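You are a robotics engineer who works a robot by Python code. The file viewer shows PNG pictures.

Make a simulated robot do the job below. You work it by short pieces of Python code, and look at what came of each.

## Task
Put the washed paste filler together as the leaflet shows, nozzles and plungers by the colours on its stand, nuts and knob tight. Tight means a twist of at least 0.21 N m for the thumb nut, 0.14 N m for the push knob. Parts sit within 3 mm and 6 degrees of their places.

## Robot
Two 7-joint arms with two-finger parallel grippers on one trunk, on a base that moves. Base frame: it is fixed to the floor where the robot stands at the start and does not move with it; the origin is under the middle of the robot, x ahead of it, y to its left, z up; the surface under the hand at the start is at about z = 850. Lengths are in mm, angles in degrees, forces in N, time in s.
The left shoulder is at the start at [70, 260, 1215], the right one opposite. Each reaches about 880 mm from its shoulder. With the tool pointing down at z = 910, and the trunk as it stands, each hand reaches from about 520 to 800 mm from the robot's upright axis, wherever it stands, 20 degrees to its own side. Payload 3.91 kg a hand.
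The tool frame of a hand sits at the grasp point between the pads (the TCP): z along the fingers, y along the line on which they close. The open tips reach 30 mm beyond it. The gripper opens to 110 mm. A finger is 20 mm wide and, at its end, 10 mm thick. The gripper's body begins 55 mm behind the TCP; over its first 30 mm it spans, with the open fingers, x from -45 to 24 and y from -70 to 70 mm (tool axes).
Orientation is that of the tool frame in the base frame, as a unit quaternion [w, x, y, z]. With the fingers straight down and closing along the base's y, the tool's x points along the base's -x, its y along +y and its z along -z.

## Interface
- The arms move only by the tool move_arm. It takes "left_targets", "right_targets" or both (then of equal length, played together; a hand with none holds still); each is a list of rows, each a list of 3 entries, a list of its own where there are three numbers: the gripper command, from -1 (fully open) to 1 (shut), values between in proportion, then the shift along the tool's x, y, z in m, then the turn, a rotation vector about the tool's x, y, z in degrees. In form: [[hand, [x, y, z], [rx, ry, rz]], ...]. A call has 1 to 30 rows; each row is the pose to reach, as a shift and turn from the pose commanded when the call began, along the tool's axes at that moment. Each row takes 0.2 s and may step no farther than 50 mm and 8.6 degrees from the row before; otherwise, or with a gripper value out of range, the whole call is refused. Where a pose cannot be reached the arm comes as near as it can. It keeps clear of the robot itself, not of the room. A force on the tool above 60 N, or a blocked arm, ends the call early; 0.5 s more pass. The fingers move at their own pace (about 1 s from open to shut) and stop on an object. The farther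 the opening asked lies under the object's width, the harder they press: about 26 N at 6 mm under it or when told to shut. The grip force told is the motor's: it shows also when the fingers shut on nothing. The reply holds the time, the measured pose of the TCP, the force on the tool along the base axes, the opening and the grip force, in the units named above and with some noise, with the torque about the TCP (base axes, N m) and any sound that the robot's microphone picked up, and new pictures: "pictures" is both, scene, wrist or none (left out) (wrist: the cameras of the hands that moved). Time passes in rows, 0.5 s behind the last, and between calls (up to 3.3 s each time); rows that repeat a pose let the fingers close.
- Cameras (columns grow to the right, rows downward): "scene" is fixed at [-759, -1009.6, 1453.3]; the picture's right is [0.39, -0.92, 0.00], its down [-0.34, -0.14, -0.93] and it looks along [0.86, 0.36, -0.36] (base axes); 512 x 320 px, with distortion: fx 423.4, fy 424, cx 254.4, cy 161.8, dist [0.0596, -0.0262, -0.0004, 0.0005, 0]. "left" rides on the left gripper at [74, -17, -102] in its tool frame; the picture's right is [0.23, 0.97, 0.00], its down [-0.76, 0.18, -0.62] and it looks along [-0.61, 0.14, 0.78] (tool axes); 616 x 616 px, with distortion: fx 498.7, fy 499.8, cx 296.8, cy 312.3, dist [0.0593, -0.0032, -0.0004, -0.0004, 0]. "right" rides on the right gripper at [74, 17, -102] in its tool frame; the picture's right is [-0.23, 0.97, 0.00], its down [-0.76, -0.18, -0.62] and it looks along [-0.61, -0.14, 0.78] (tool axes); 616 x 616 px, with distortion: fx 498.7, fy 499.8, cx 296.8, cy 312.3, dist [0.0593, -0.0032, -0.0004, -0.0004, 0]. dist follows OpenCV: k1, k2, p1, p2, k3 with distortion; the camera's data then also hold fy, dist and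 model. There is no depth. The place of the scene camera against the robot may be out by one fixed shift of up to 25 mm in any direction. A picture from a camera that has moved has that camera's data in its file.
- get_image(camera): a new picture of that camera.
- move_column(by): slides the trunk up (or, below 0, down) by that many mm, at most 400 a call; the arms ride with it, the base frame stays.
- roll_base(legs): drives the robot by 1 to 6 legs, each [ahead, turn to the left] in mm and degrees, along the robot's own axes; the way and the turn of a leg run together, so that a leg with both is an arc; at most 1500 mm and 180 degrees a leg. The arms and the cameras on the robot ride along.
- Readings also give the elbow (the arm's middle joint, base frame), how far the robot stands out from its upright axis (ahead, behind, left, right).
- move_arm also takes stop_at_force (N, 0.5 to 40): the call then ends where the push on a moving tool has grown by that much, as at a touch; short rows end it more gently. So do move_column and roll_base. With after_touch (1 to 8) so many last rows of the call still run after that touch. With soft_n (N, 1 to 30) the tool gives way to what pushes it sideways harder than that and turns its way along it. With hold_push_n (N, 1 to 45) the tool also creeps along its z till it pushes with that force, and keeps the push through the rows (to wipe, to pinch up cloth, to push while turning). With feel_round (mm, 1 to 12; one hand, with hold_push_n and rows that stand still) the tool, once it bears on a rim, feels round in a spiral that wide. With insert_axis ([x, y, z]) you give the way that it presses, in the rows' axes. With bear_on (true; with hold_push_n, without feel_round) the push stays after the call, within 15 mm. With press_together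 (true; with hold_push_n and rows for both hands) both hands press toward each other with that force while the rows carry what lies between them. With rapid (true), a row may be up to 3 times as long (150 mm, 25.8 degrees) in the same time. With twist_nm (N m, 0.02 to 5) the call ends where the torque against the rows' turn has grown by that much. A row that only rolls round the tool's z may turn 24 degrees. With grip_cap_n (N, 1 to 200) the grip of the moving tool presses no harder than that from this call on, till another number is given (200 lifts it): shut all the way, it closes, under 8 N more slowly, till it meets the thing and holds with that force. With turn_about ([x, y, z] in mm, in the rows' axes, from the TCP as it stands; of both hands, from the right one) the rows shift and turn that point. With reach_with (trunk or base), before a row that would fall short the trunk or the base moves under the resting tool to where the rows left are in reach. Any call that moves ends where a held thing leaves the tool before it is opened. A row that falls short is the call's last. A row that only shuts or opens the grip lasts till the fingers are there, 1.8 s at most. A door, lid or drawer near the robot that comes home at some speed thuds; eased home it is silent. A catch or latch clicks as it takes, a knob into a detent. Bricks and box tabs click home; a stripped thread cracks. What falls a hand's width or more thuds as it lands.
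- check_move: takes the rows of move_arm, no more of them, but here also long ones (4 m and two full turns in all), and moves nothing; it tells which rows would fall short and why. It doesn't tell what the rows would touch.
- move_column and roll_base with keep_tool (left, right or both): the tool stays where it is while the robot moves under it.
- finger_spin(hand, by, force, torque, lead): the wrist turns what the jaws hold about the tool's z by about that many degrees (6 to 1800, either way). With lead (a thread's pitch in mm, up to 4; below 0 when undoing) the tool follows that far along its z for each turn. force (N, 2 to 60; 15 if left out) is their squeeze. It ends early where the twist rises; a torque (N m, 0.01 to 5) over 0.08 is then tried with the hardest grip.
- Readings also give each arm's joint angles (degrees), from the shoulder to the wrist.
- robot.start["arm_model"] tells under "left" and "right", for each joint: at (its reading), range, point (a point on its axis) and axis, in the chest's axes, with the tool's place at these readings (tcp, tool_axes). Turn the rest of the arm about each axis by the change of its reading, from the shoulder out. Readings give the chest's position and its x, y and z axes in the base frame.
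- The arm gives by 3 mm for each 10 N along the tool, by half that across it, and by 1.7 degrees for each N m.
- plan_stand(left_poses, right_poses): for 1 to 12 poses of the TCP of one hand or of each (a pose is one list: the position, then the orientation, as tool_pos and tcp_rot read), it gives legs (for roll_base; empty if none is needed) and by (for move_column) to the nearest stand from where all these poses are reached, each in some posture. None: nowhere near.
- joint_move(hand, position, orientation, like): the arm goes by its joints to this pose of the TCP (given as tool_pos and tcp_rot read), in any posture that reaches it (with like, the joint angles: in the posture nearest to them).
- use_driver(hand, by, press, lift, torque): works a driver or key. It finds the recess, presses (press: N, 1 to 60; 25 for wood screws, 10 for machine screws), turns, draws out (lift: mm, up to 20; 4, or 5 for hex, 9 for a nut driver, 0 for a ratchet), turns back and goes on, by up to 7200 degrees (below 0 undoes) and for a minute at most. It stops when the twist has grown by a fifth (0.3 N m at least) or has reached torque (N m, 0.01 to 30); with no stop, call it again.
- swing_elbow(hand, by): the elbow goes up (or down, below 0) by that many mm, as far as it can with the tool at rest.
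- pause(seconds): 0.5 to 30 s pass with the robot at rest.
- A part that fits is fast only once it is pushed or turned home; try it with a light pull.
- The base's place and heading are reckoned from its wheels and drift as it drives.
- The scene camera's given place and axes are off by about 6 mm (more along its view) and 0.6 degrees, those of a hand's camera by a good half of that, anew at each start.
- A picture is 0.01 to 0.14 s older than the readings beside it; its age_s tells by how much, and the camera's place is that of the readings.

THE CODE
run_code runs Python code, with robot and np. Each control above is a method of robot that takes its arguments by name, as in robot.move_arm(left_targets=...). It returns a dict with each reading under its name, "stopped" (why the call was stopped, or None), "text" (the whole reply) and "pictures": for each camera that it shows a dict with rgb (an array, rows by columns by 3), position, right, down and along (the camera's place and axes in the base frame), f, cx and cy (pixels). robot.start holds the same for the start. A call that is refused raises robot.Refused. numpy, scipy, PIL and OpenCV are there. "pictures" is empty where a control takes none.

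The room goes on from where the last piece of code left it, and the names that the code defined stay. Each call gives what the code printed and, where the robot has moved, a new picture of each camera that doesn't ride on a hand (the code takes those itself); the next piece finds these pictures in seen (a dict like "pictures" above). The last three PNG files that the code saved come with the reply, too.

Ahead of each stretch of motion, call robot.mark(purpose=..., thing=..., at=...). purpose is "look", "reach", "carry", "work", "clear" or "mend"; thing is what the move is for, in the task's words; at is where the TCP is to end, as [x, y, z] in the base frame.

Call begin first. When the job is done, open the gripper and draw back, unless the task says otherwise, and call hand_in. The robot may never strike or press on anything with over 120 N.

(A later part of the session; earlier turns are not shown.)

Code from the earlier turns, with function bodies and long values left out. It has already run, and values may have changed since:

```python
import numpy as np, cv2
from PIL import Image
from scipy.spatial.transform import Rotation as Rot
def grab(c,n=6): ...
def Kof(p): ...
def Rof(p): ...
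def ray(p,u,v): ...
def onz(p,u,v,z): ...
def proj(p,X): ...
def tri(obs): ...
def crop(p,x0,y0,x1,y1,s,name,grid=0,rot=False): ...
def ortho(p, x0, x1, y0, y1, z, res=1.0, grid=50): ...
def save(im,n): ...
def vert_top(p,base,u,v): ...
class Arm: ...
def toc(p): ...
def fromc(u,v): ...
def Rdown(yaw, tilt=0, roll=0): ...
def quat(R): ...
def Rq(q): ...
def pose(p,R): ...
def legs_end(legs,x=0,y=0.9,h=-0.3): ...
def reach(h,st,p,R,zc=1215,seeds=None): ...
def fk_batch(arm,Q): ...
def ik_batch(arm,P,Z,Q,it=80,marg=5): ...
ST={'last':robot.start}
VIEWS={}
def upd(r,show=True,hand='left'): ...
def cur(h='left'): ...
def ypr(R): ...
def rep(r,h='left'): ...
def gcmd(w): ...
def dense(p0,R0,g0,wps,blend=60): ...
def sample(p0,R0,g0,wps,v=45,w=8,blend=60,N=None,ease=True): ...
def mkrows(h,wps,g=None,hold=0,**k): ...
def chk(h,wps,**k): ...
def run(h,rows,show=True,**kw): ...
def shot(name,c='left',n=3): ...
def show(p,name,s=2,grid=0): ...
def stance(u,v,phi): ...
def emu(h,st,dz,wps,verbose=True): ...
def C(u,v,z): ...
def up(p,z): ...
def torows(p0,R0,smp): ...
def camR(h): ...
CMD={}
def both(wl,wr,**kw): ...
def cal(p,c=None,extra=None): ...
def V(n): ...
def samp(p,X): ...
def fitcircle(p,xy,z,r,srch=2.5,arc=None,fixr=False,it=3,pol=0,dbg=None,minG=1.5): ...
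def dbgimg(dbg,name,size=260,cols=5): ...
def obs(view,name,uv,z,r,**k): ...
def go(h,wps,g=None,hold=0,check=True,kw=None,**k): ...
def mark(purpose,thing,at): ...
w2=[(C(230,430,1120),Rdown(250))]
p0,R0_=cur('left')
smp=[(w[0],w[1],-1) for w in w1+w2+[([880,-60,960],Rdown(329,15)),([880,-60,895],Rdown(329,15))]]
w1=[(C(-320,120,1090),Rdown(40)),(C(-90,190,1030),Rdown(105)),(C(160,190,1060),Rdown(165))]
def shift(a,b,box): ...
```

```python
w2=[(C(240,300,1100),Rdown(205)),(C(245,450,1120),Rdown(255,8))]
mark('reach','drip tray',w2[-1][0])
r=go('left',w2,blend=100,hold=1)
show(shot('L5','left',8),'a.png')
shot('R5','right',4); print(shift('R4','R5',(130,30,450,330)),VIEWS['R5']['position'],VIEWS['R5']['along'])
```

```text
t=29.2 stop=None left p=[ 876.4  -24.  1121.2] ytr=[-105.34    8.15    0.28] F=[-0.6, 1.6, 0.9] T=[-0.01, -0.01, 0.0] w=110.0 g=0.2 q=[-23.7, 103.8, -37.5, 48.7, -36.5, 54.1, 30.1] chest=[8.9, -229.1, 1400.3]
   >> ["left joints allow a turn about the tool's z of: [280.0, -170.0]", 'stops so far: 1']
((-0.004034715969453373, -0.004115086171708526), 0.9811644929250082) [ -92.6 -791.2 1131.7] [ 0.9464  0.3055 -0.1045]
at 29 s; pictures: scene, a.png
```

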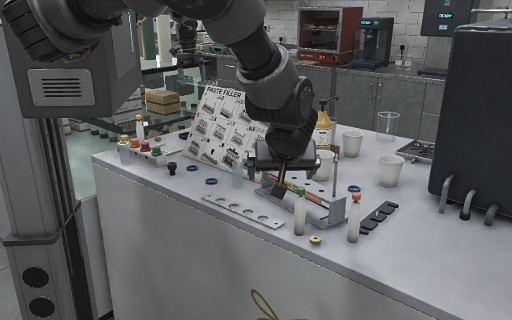

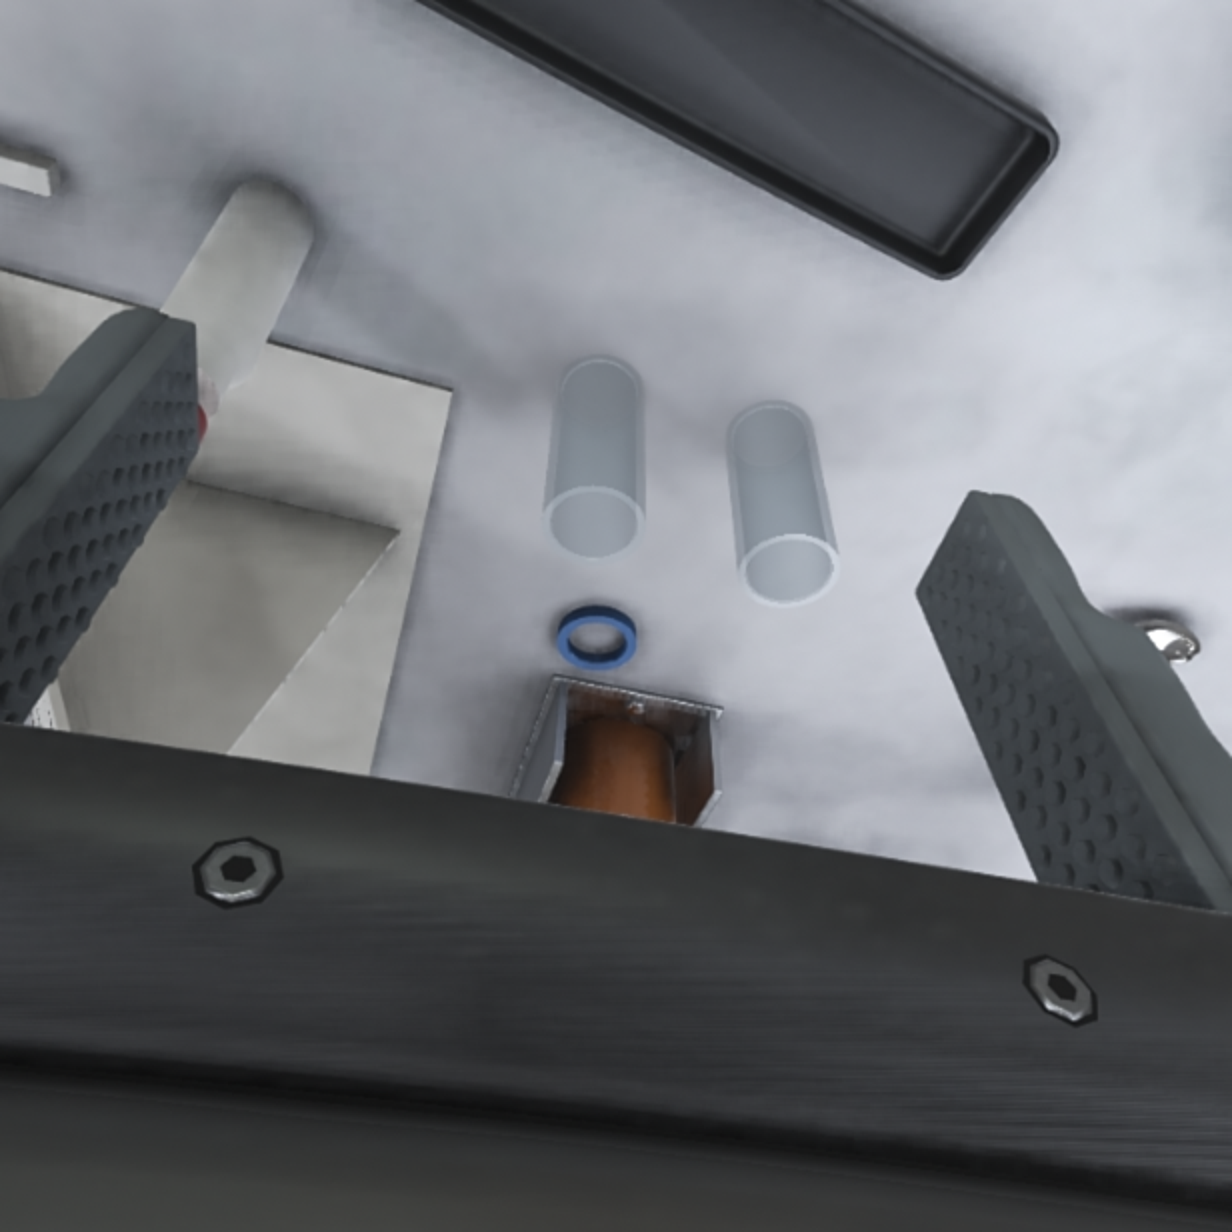

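```python
dbg=[]
for v,n,uv,z,r_ in [('L5','ring4',(298,320),857,21),('L5','tube3',(297,261.5),940,18),('L5','tube4',(394,285),940,18),('L4','tube1',(205,367),940,18),('L0','tube1',(431,92),940,18),('L4','nO',(143,231.5),925,2.5),('L4','nR',(269.3,261.3),925,2.5),('L4','nG',(384.7,288),925,2.5),('L0','nO',(409,206.5),925,2.5),('L0','nR',(339.5,164.3),925,2.5),('L0','nG',(261.6,116.3),925,2.5),('L0','nY',(471.6,244),925,2.5),('L0','ring1',(80,50.5),857,21),('L4','ring1',(600,212),857,21)]:
    o=obs(v,n,uv,z,r_,srch=1.5); print('     uv',toc(o['c']).round())
dbgimg(dbg,'a.png')
L5=V('L5')
for n,uv,z in [('tube3 base',(300,204),850),('tube4 base',(385,222),850),('foot corner',(226,195),852),('rack corner',(277,338),850),('rack corner2',(361,356),850),('strut',(200,265),852),('red pl',(134,112),850),('bolt',(583,318),855)]:
    p=onz(L5,*uv,z); print(n,p.round(),toc(p).round())
save(ortho(L5,650,1100,-450,50,850,0.5),'b.png')
crop(VIEWS['L5'],380,0,550,160,8,'c.png',grid=10)
```

```text
L5 ring4 [ 856.6 -320.   857. ] r 20.93 inl 0.98 [298.  321.1]
     uv [-44. 522.]
L5 tube3 [ 864.5 -166.8  940. ] r 16.66 inl 0.63 [297.6 261. ]
     uv [104. 483.]
L5 tube4 [ 934.7 -190.1  940. ] r 17.24 inl 0.6 [393.8 284.1]
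     uv [103. 557.]
L4 tube1 [462.8  34.5 940. ] r 18.57 inl 1.0 [204.5 368.2]
     uv [174.  39.]
L0 tube1 [453.6  28.8 940. ] r 18.67 inl 0.94 [431.5  93.3]
     uv [165.  32.]
L4 nO [549.9  56.7 925. ] r 2.84 inl 1.0 [142.3 231.6]
     uv [221. 116.]
L4 nR [529.4  -9.  925. ] r 2.9 inl 1.0 [269.1 261.2]
     uv [152. 116.]
L4 nG [509.  -74.5 925. ] r 2.92 inl 1.0 [384.5 287.9]
     uv [ 84. 117.]
L0 nO [542.   49.8 925. ] r 2.73 inl 1.0 [408.7 206.4]
     uv [212. 110.]
L0 nR [520.4 -15.9 925. ] r 2.78 inl 1.0 [339.2 164.2]
     uv [143. 110.]
L0 nG [498.9 -81.6 925. ] r 2.8 inl 1.0 [261.3 116.2]
     uv [ 74. 109.]
L0 nY [563.4 115.6 925. ] r 2.65 inl 1.0 [471.4 244. ]
     uv [281. 111.]
L0 ring1 [ 506.3 -229.4  857. ] r 22.14 inl 0.7 [80.2 51.2]
     uv [-65. 161.]
L4 ring1 [ 513.8 -224.9  857. ] r 21.05 inl 0.6 [600. 215.]
     uv [-58. 167.]
tube3 base [ 863. -180.  850.] [ 91. 486.]
tube4 base [ 937. -200.  850.] [ 94. 563.]
foot corner [ 802. -169.  852.] [ 83. 424.]
rack corner [ 832. -355.  850.] [-85. 509.]
rack corner2 [ 926. -387.  850.] [-87. 609.]
strut [ 766. -246.  852.] [ -1. 413.]
red pl [744. -99. 850.] [132. 347.]
bolt [1144. -320.  855.] [ 43. 796.]
at 29 s; pictures: a.png, b.png, c.png
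```

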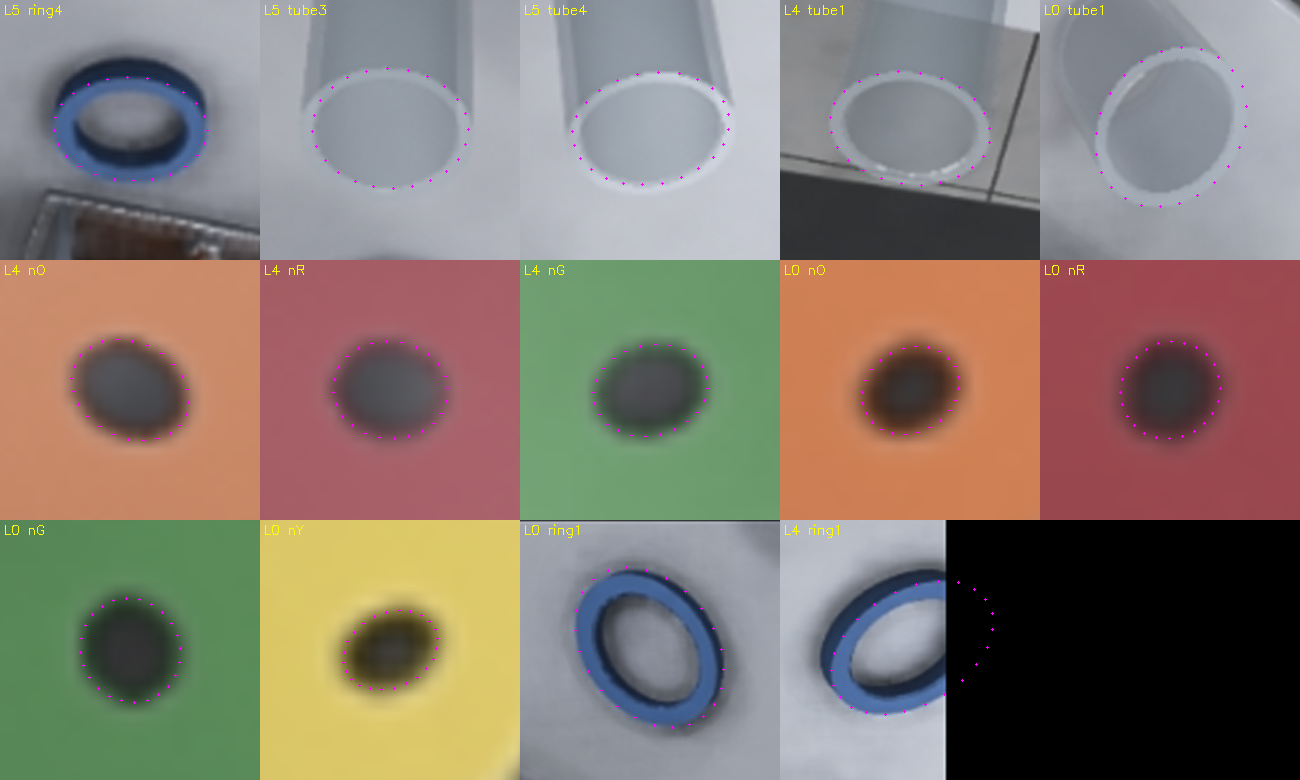

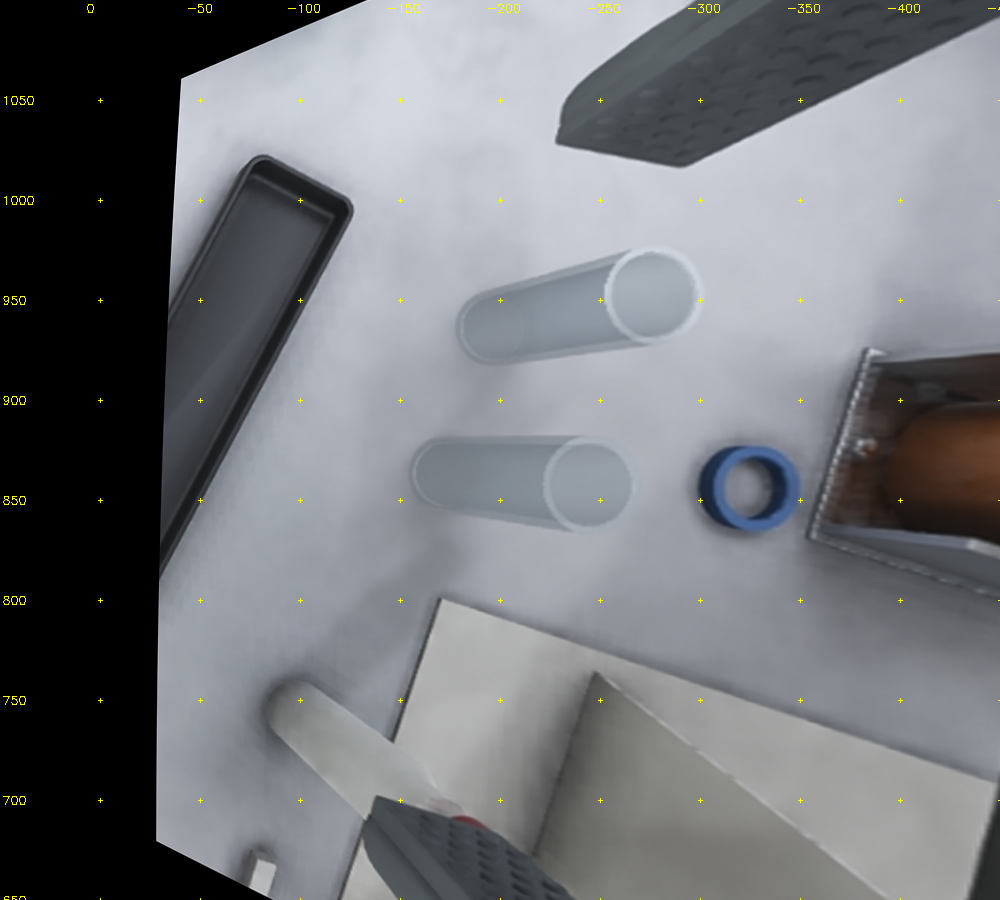

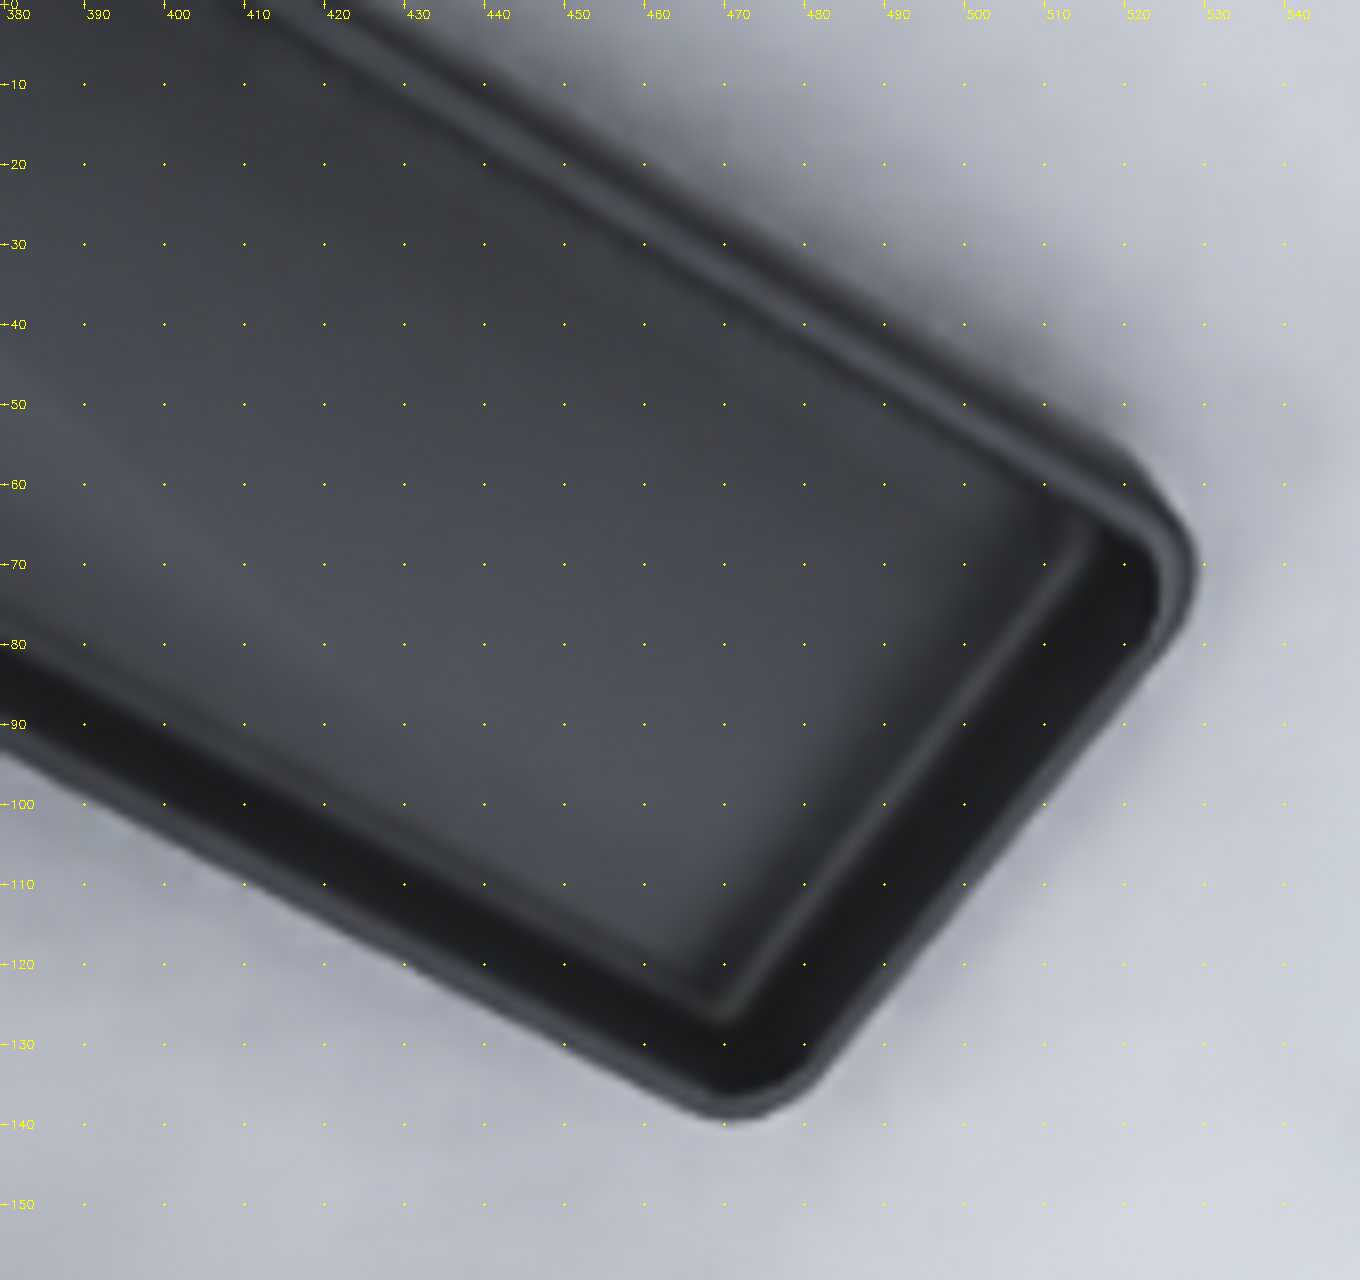

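```python
def ortho2(p,c,yaw,z,hw,hh,res=0.25,grid=10):
    # picture right = heading yaw, picture up = heading yaw+90; grid in local mm
    a=np.radians(yaw); ex=np.array([np.cos(a),np.sin(a)]); ey=np.array([-np.sin(a),np.cos(a)])
    xs=np.arange(-hw,hw,res); ys=np.arange(hh,-hh,-res); Y,X=np.meshgrid(ys,xs,indexing='ij')
    P=np.stack([c[0]+X*ex[0]+Y*ey[0],c[1]+X*ex[1]+Y*ey[1],np.full(X.shape,z)],-1)
    uv=proj(p,P.reshape(-1,3)).reshape(X.shape+(2,)).astype(np.float32)
    im=cv2.remap(p['rgb'],uv[...,0],uv[...,1],cv2.INTER_CUBIC)
    if grid:
        for x in range(-int(hw//grid)*grid,int(hw)+1,grid):
            cc=int(round((x+hw)/res))
            if x%(2*grid)==0: cv2.putText(im,str(x),(cc-10,10),0,0.35,(255,255,0),1)
            for y in range(-int(hh//grid)*grid,int(hh)+1,grid):
                cv2.circle(im,(cc,int(round((hh-y)/res))),1,(255,0,0) if x*y==0 else (255,255,0),-1)
        for y in range(-int(hh//grid)*grid,int(hh)+1,grid): cv2.putText(im,str(y),(2,int(round((hh-y)/res))+4),0,0.35,(255,255,0),1)
    return im
SC=np.array([391.8,-681.9]); SY=np.degrees(np.arctan2(-151.2,-85.9)); print(SY)
save(np.vstack([ortho2(V('L3'),SC,SY,z,170,75) for z in (856,931)]),'a.png')
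save(np.vstack([ortho2(V('L2'),SC,SY,856,170,75),ortho2(V('R4'),SC,SY,856,170,75)]),'b.png')
def gam(im,g=0.55): return (255*(im/255.)**g).astype(np.uint8)
save(gam(np.vstack([ortho2(V('L5'),(905,-45),-28,865,140,50,0.2),ortho2(V('L0'),(897,-52),-28.5,865,140,50,0.2)])),'c.png')
```

```text
-119.60184648117422
at 29 s; pictures: a.png, b.png, c.png
```

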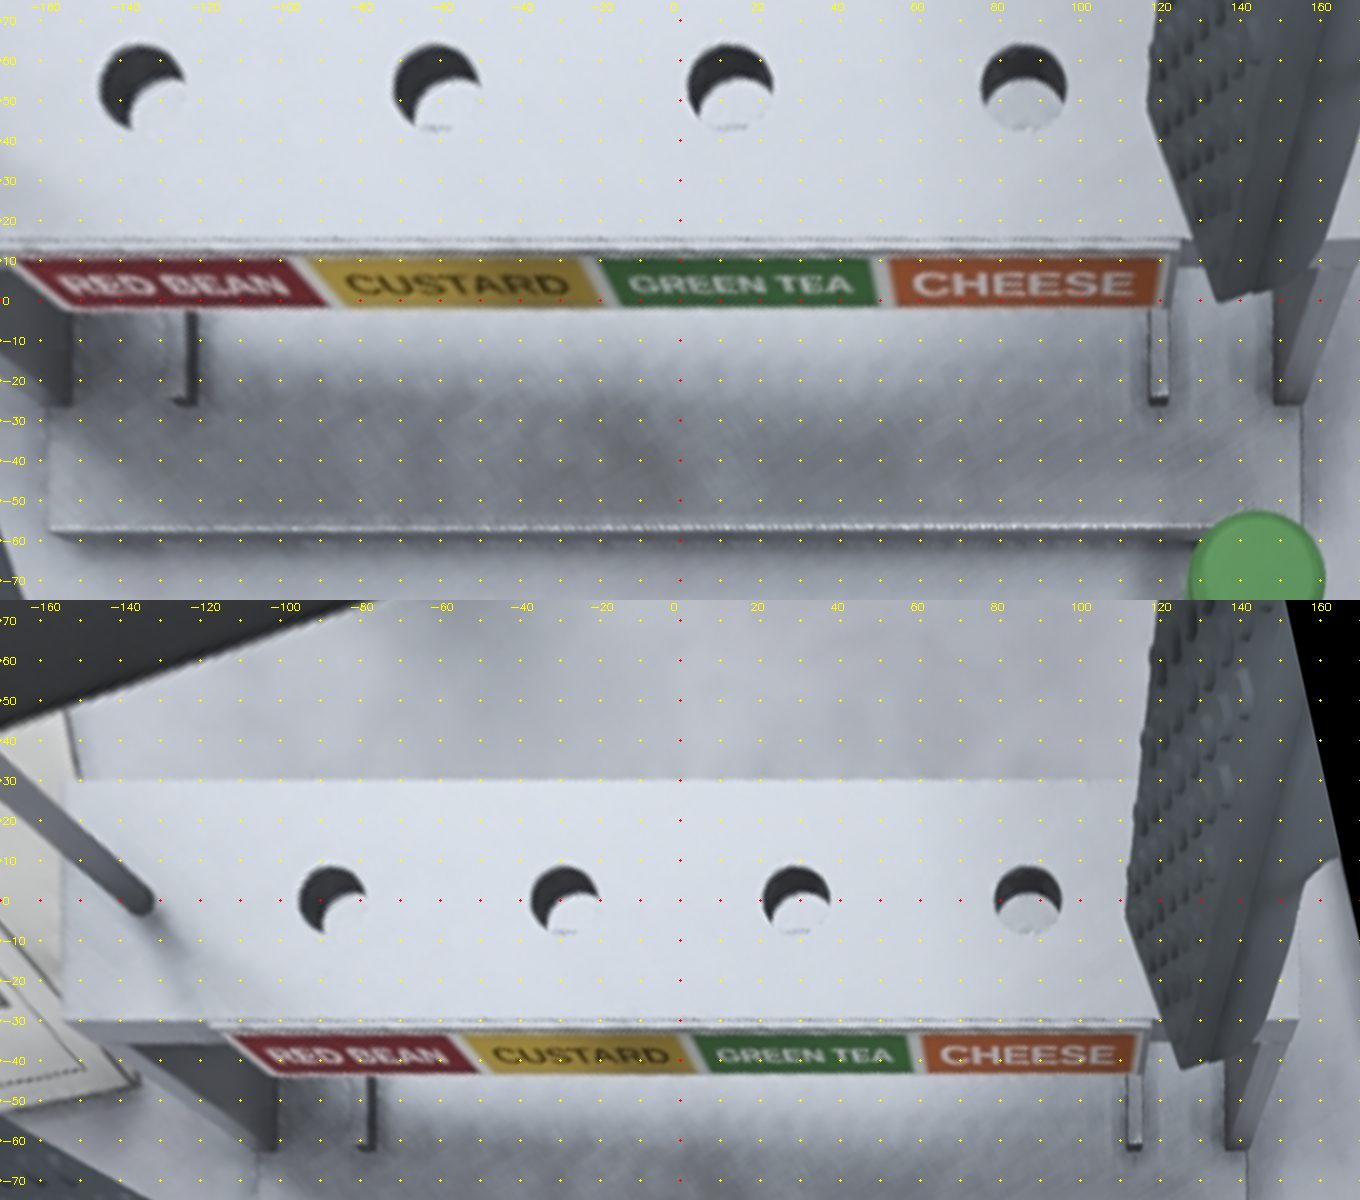

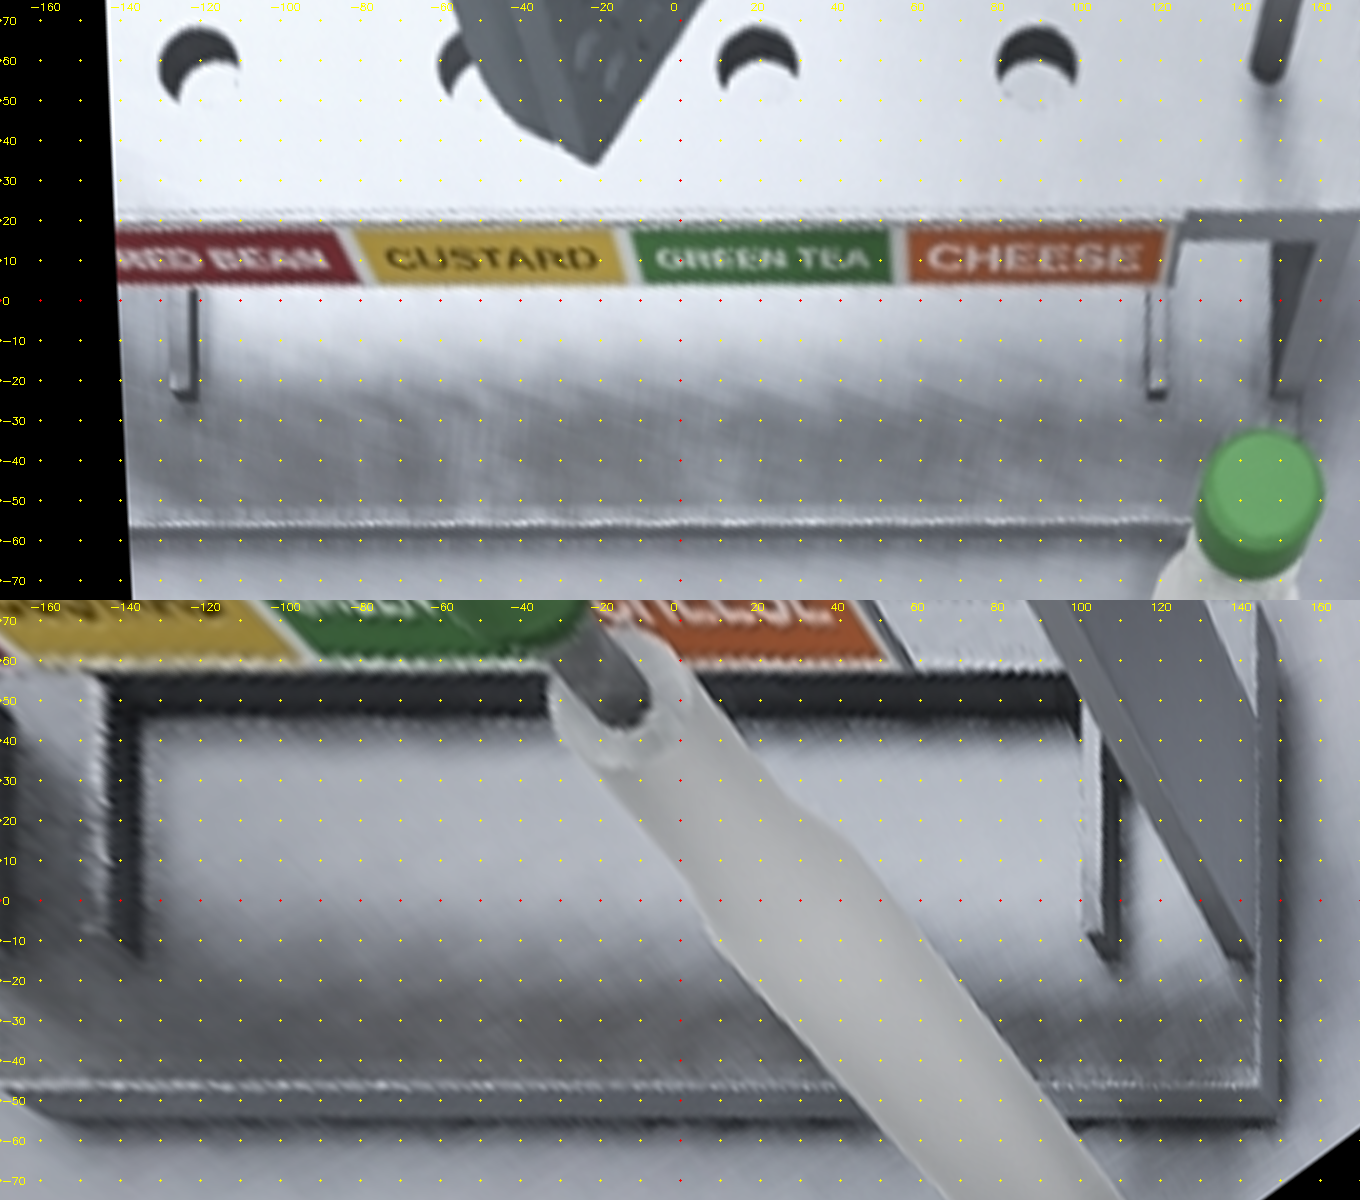

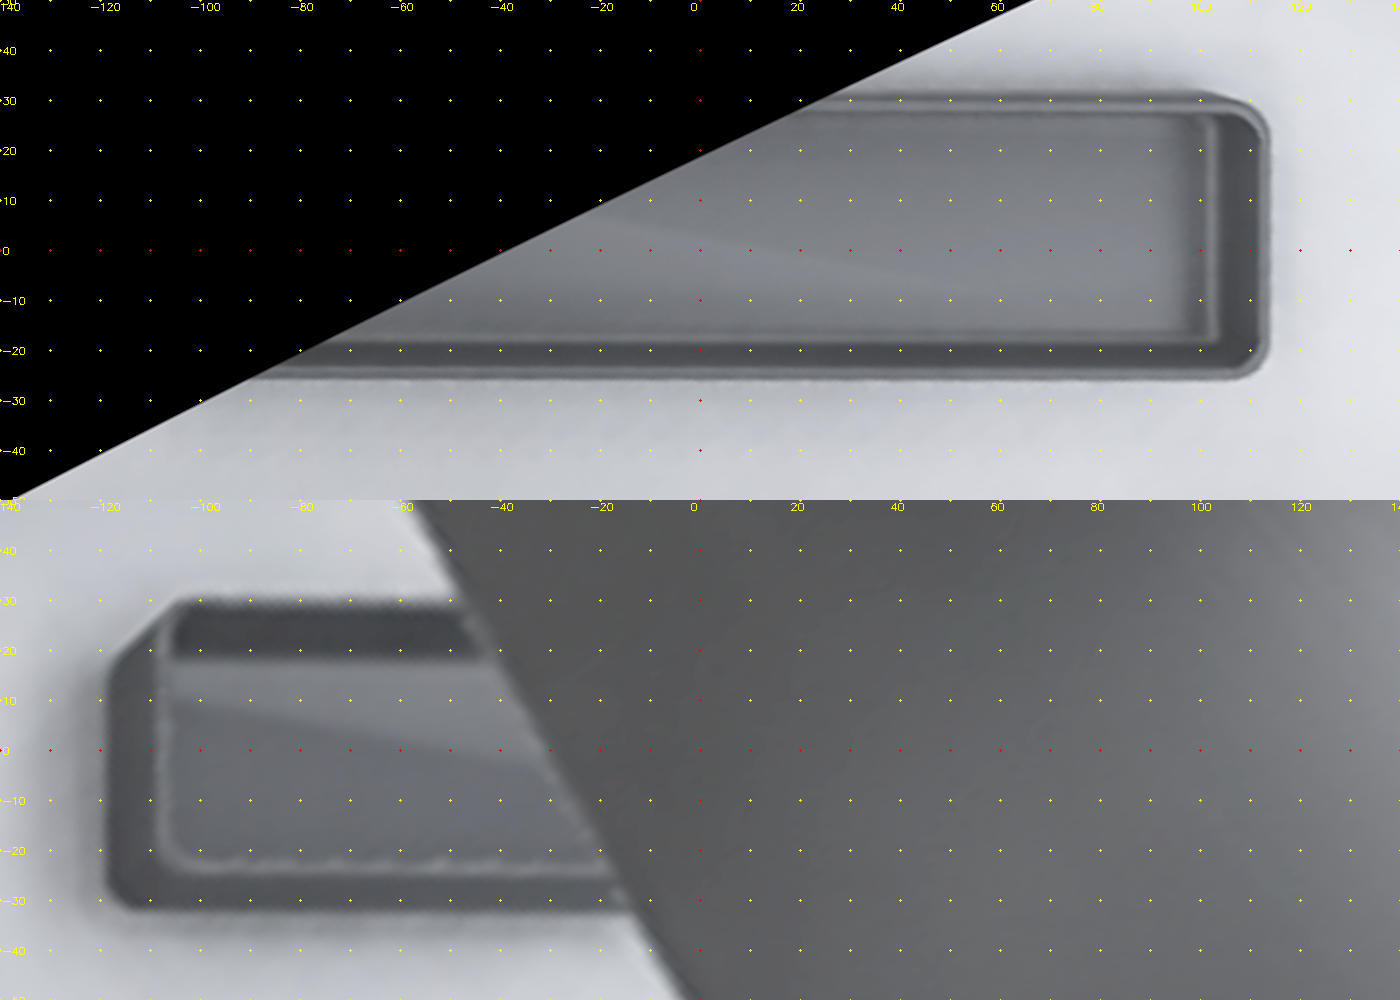

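```python
def hv(a): a=np.radians(a); return np.array([np.cos(a),np.sin(a),0.])
ZZ=np.array([0,0,1.])
tw=np.array([905,-45,0.])-24.3*hv(62)-15*hv(-28)
Rg=Rdown(332,12); tip=tw+ZZ*857; pg=tip-30*Rg[:,2]; ph=pg-65*Rg[:,2]
print(pg,ph)
p0,R0_=cur('left'); print(robot.check_move(left_targets=torows(p0,R0_,[(ph+ZZ*60,Rdown(320,12),0),(ph,Rg,0),(pg,Rg,0)]))['text'])
mark('reach','drip tray',pg)
r=go('left',[(ph+ZZ*75,Rdown(315,12),gcmd(70)),(ph,Rg,gcmd(44))],hold=1)
show(shot('L6','left',8),'a.png')
```

```text
[874.84037332 -56.48529427 886.34442802] [862.90799007 -50.14073356 949.92402207]
every row is in reach
t=32.0 stop=None left p=[862.8 -49.2 950.9] ytr=[-27.96  12.     0.27] F=[0.0, 0.6, -0.3] T=[0.0, -0.03, 0.01] w=44.1 g=0.2 q=[21.8, 86.8, -76.5, 56.2, -27.0, 20.3, 109.6] chest=[8.8, -229.3, 1400.3]
   >> ["left joints allow a turn about the tool's z of: [280.0, -60.0]", 'stops so far: 1']
at 32 s; pictures: scene, a.png
```

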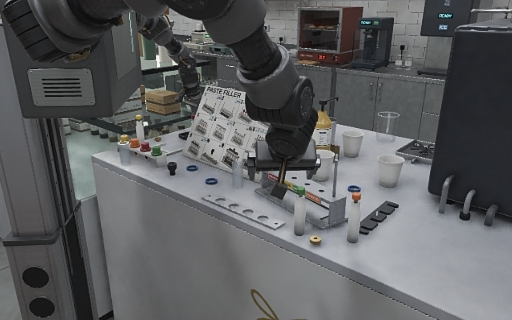

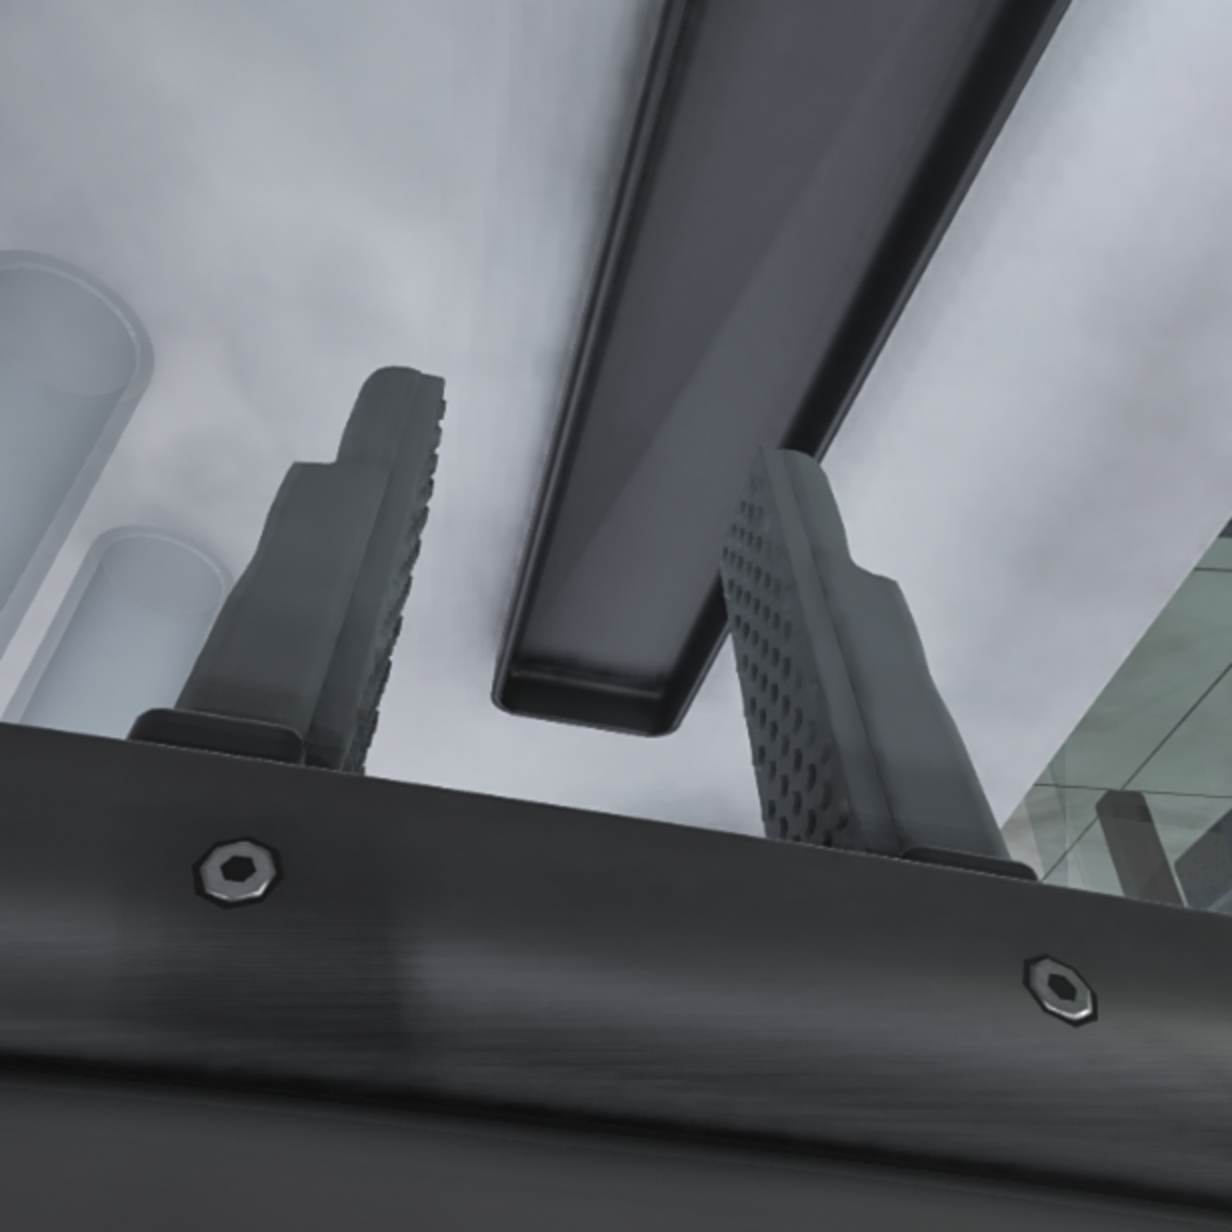

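```python
def toolcam(h='left'):
    ts=[];Rs=[]
    for n,p in VIEWS.items():
        if p['cam']==h and not n.endswith('b'):
            s=p['state'];Rt=Rq(s[h+'_tcp_rot']); ts.append(Rt.T@(np.array(p['position'])-s[h+'_tool_pos'])); Rs.append(Rof(p)@Rt)
    return np.mean(ts,0),Rot.from_matrix(np.array(Rs)).mean().as_matrix(),np.std(ts,0),len(ts)
TC={h:toolcam(h) for h in ('left','right')}; print(TC['left'])
def toolview(n):
    p=dict(VIEWS[n]); t,R=TC[p['cam']][:2]; p['position']=t; p['right'],p['down'],p['along']=R; return cal(p)
def tpose(n):
    p=VIEWS[n]; t,R=TC[p['cam']][:2]; U,_,Vt=np.linalg.svd(Rof(p)); Rt=(U@Vt).T@R; return np.array(p['position'])-Rt@t,Rt
def overlay(p,segs,box,s,name=None,pts=()):
    x0,y0,x1,y1=box; im=np.array(Image.fromarray(p['rgb']).crop(box).resize((int((x1-x0)*s),int((y1-y0)*s)),Image.BICUBIC))
    f=lambda X:((proj(p,X)-[x0,y0]+0.5)*s)
    for sg in segs:
        q=f(sg)
        for a in q: cv2.circle(im,(int(a[0]),int(a[1])),1,(255,0,255),-1)
    for X in pts:
        a=f(X)[0]; cv2.drawMarker(im,(int(a[0]),int(a[1])),(255,0,0),cv2.MARKER_CROSS,9,1)
    if name: save(im,name)
    return im
def line(a,b,n=12): return np.linspace(np.array(a,float),np.array(b,float),n)
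def fing(w): return [line([x,y,30],[x,y,-40],15) for x in (-10,10) for y in (-w/2,w/2)]
a=overlay(toolview('L6'),fing(44.1),(150,160,470,440),4,'a.png')
b=np.hstack([overlay(toolview('L5'),fing(110),(30,130,150,330),5),overlay(toolview('L5'),fing(110),(440,220,560,420),5)]); save(b,'b.png')
save(gam(np.vstack([ortho2(V('L6'),(905,-45),-28,866,140,50,0.2),ortho2(V('L5'),(905,-45),-28,866,140,50,0.2)])),'c.png')
```

```text
(array([  73.67059547,  -17.67126706, -100.9106854 ]), array([[ 2.26844441e-01,  9.73930858e-01, -5.32434684e-04],
       [-7.62298151e-01,  1.77211410e-01, -6.22493088e-01],
       [-6.06170874e-01,  1.41614970e-01,  7.82625116e-01]]), array([0.65518084, 1.33284787, 0.76369174]), 7)
at 32 s; pictures: a.png, b.png, c.png
```

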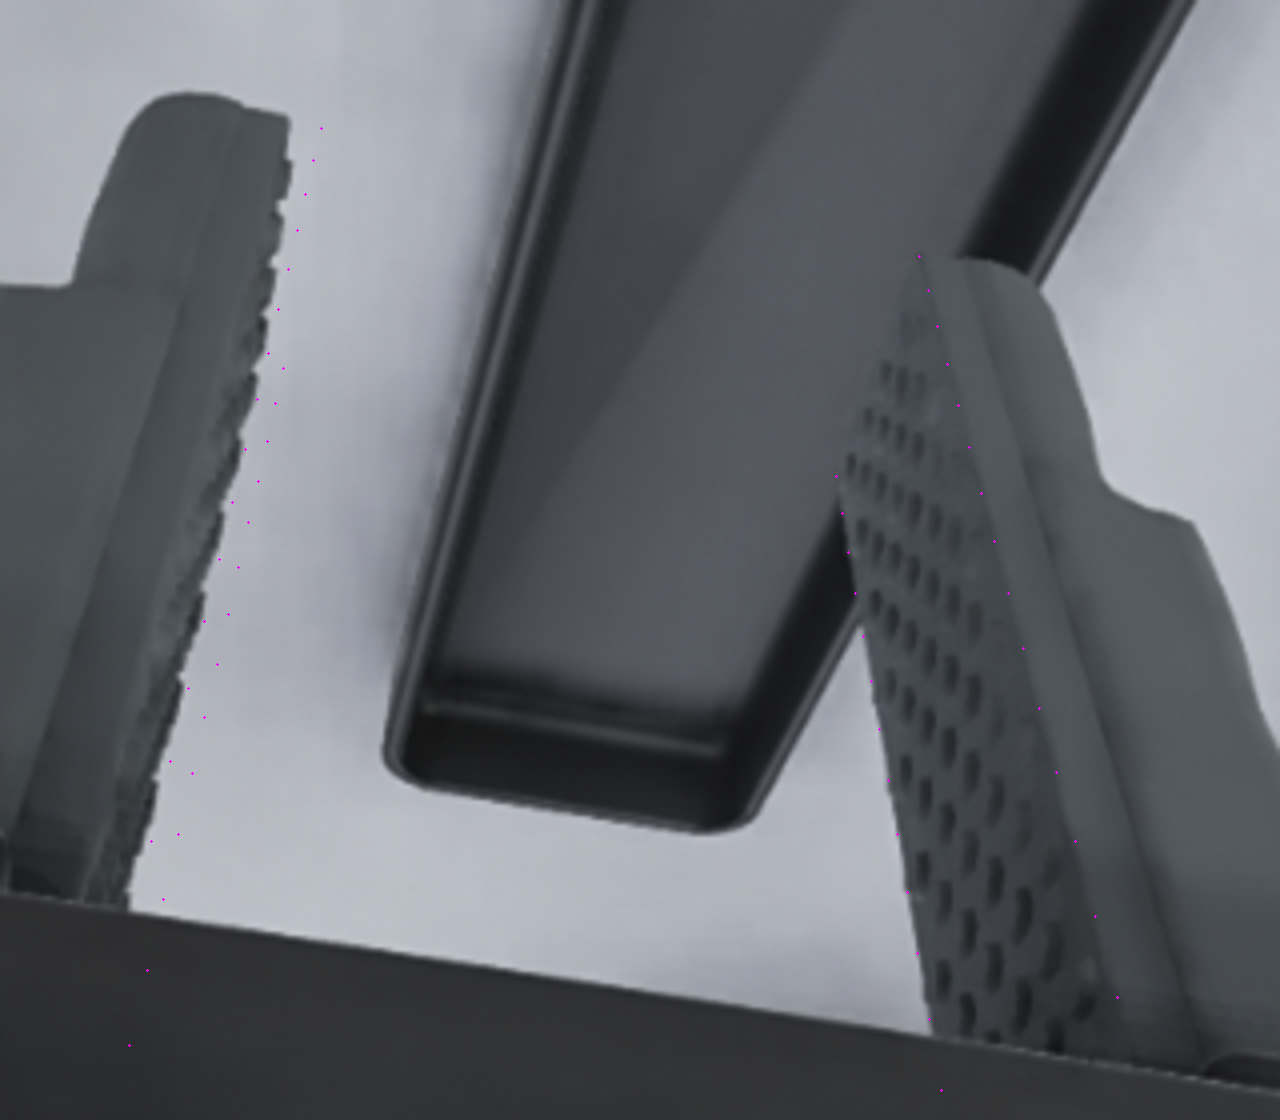

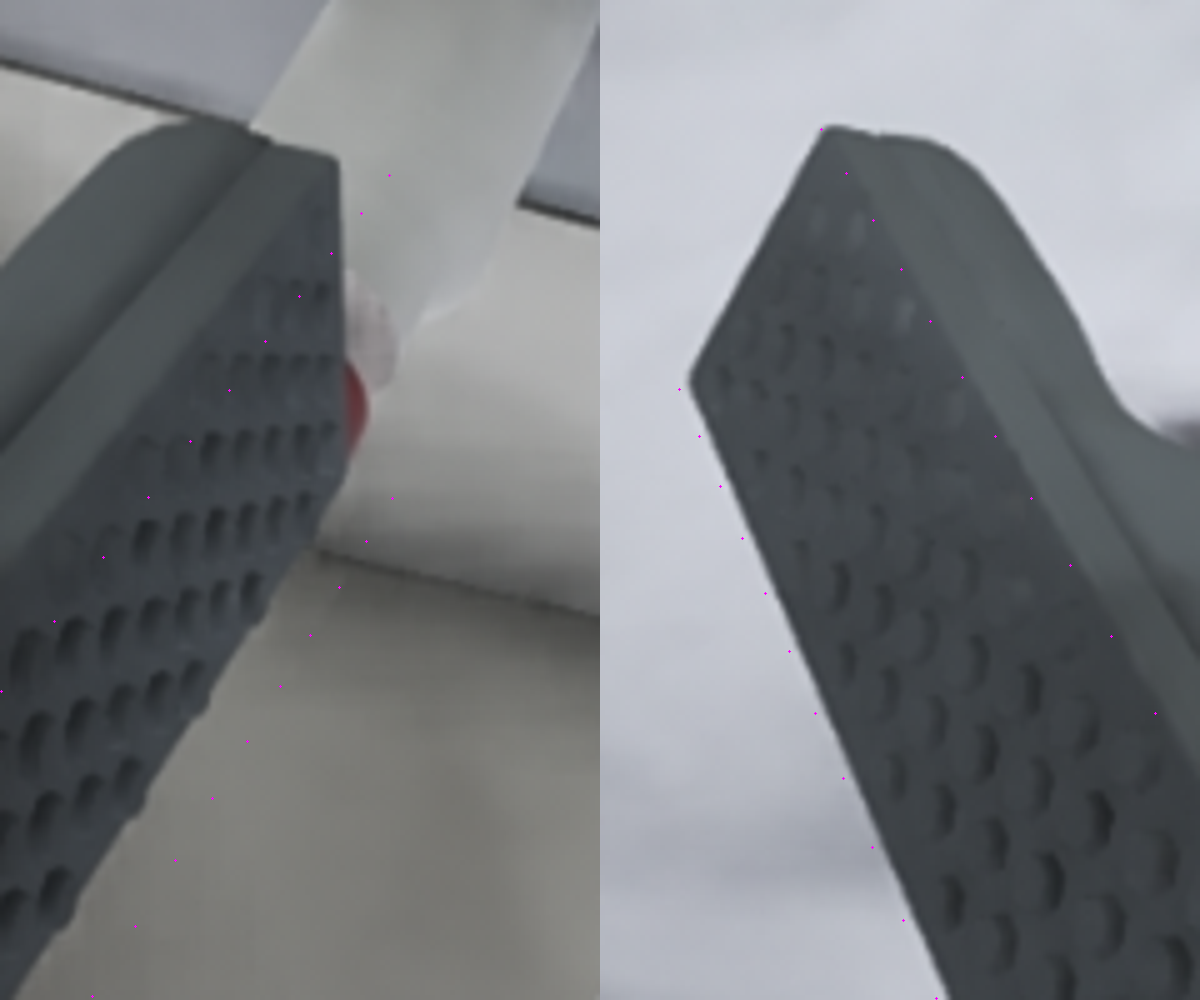

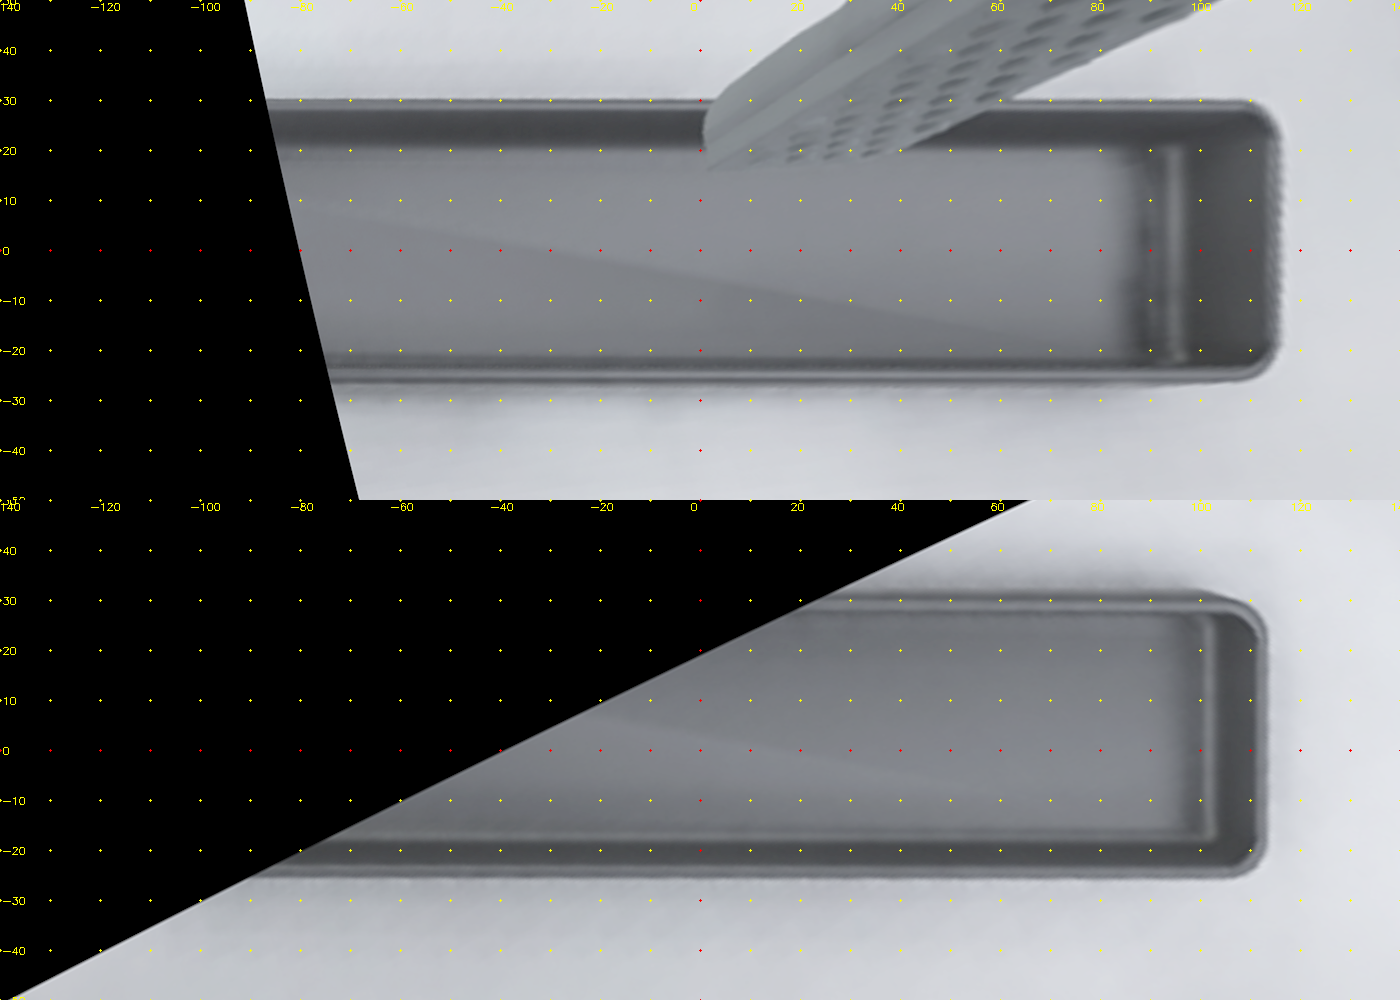

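```python
def cur(h='left'):
    # mean of the TCP reading and the (less noisy) place of the hand's camera
    r=ST['last']; key=(h,r['clock'])
    if key not in CMD:
        p=robot.get_image(camera=h)['pictures'][h]; t,R=TC[h][:2]; U,_,Vt=np.linalg.svd(Rof(p)); Rt=(U@Vt).T@R
        CMD[key]=(0.8*(np.array(p['position'])-Rt@t)+0.2*np.array(r[h+'_tool_pos']),Rt)
    return CMD[key][0].copy(),CMD[key][1].copy()
def rep(r,h='left'):
    p,R=cur(h)
    print(f"t={r['clock']} stop={r['stopped']} {h} p={p.round(1)} ytr={ypr(R).tolist()} F={r[h+'_contact_force']} T={r[h+'_wrist_torque']} w={r[h+'_gripper_width']} g={r[h+'_grip_force']} q={r[h+'_joint angles']} chest z={r['chest position'][2]}")
    known=('clock','left_','right_','trunk travel','robot x','stands out','chest ','stops so far','left joints allow','right joints allow')
    ex=[l for l in r['text'].split('\n') if l and not l.startswith(known)]
    if ex: print('   >>',ex)
def addgrip(rows,g): return rows+[[g,rows[-1][1],rows[-1][2]]]
tw=np.array([905,-45,0.])-24.0*hv(62)-15*hv(-28)
tip=tw+ZZ*859; pg=tip-30*Rg[:,2]
rows=addgrip(mkrows('left',[(pg,Rg,gcmd(26))],v=25,hold=1),1.0)
print(robot.check_move(left_targets=rows)['text'])
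mark('reach','drip tray',pg)
r=run('left',rows)
show(shot('L7','left',6),'a.png')
```

```text
every row is in reach
t=34.8 stop=None left p=[873.8 -54.2 888.8] ytr=[-27.77, 11.69, -0.17] F=[0.0, 0.1, -0.6] T=[0.0, 0.0, -0.01] w=0.0 g=20.3 q=[25.0, 72.7, -79.2, 33.0, -28.6, 28.2, 102.9] chest z=1400.3
at 35 s; pictures: scene, a.png
```

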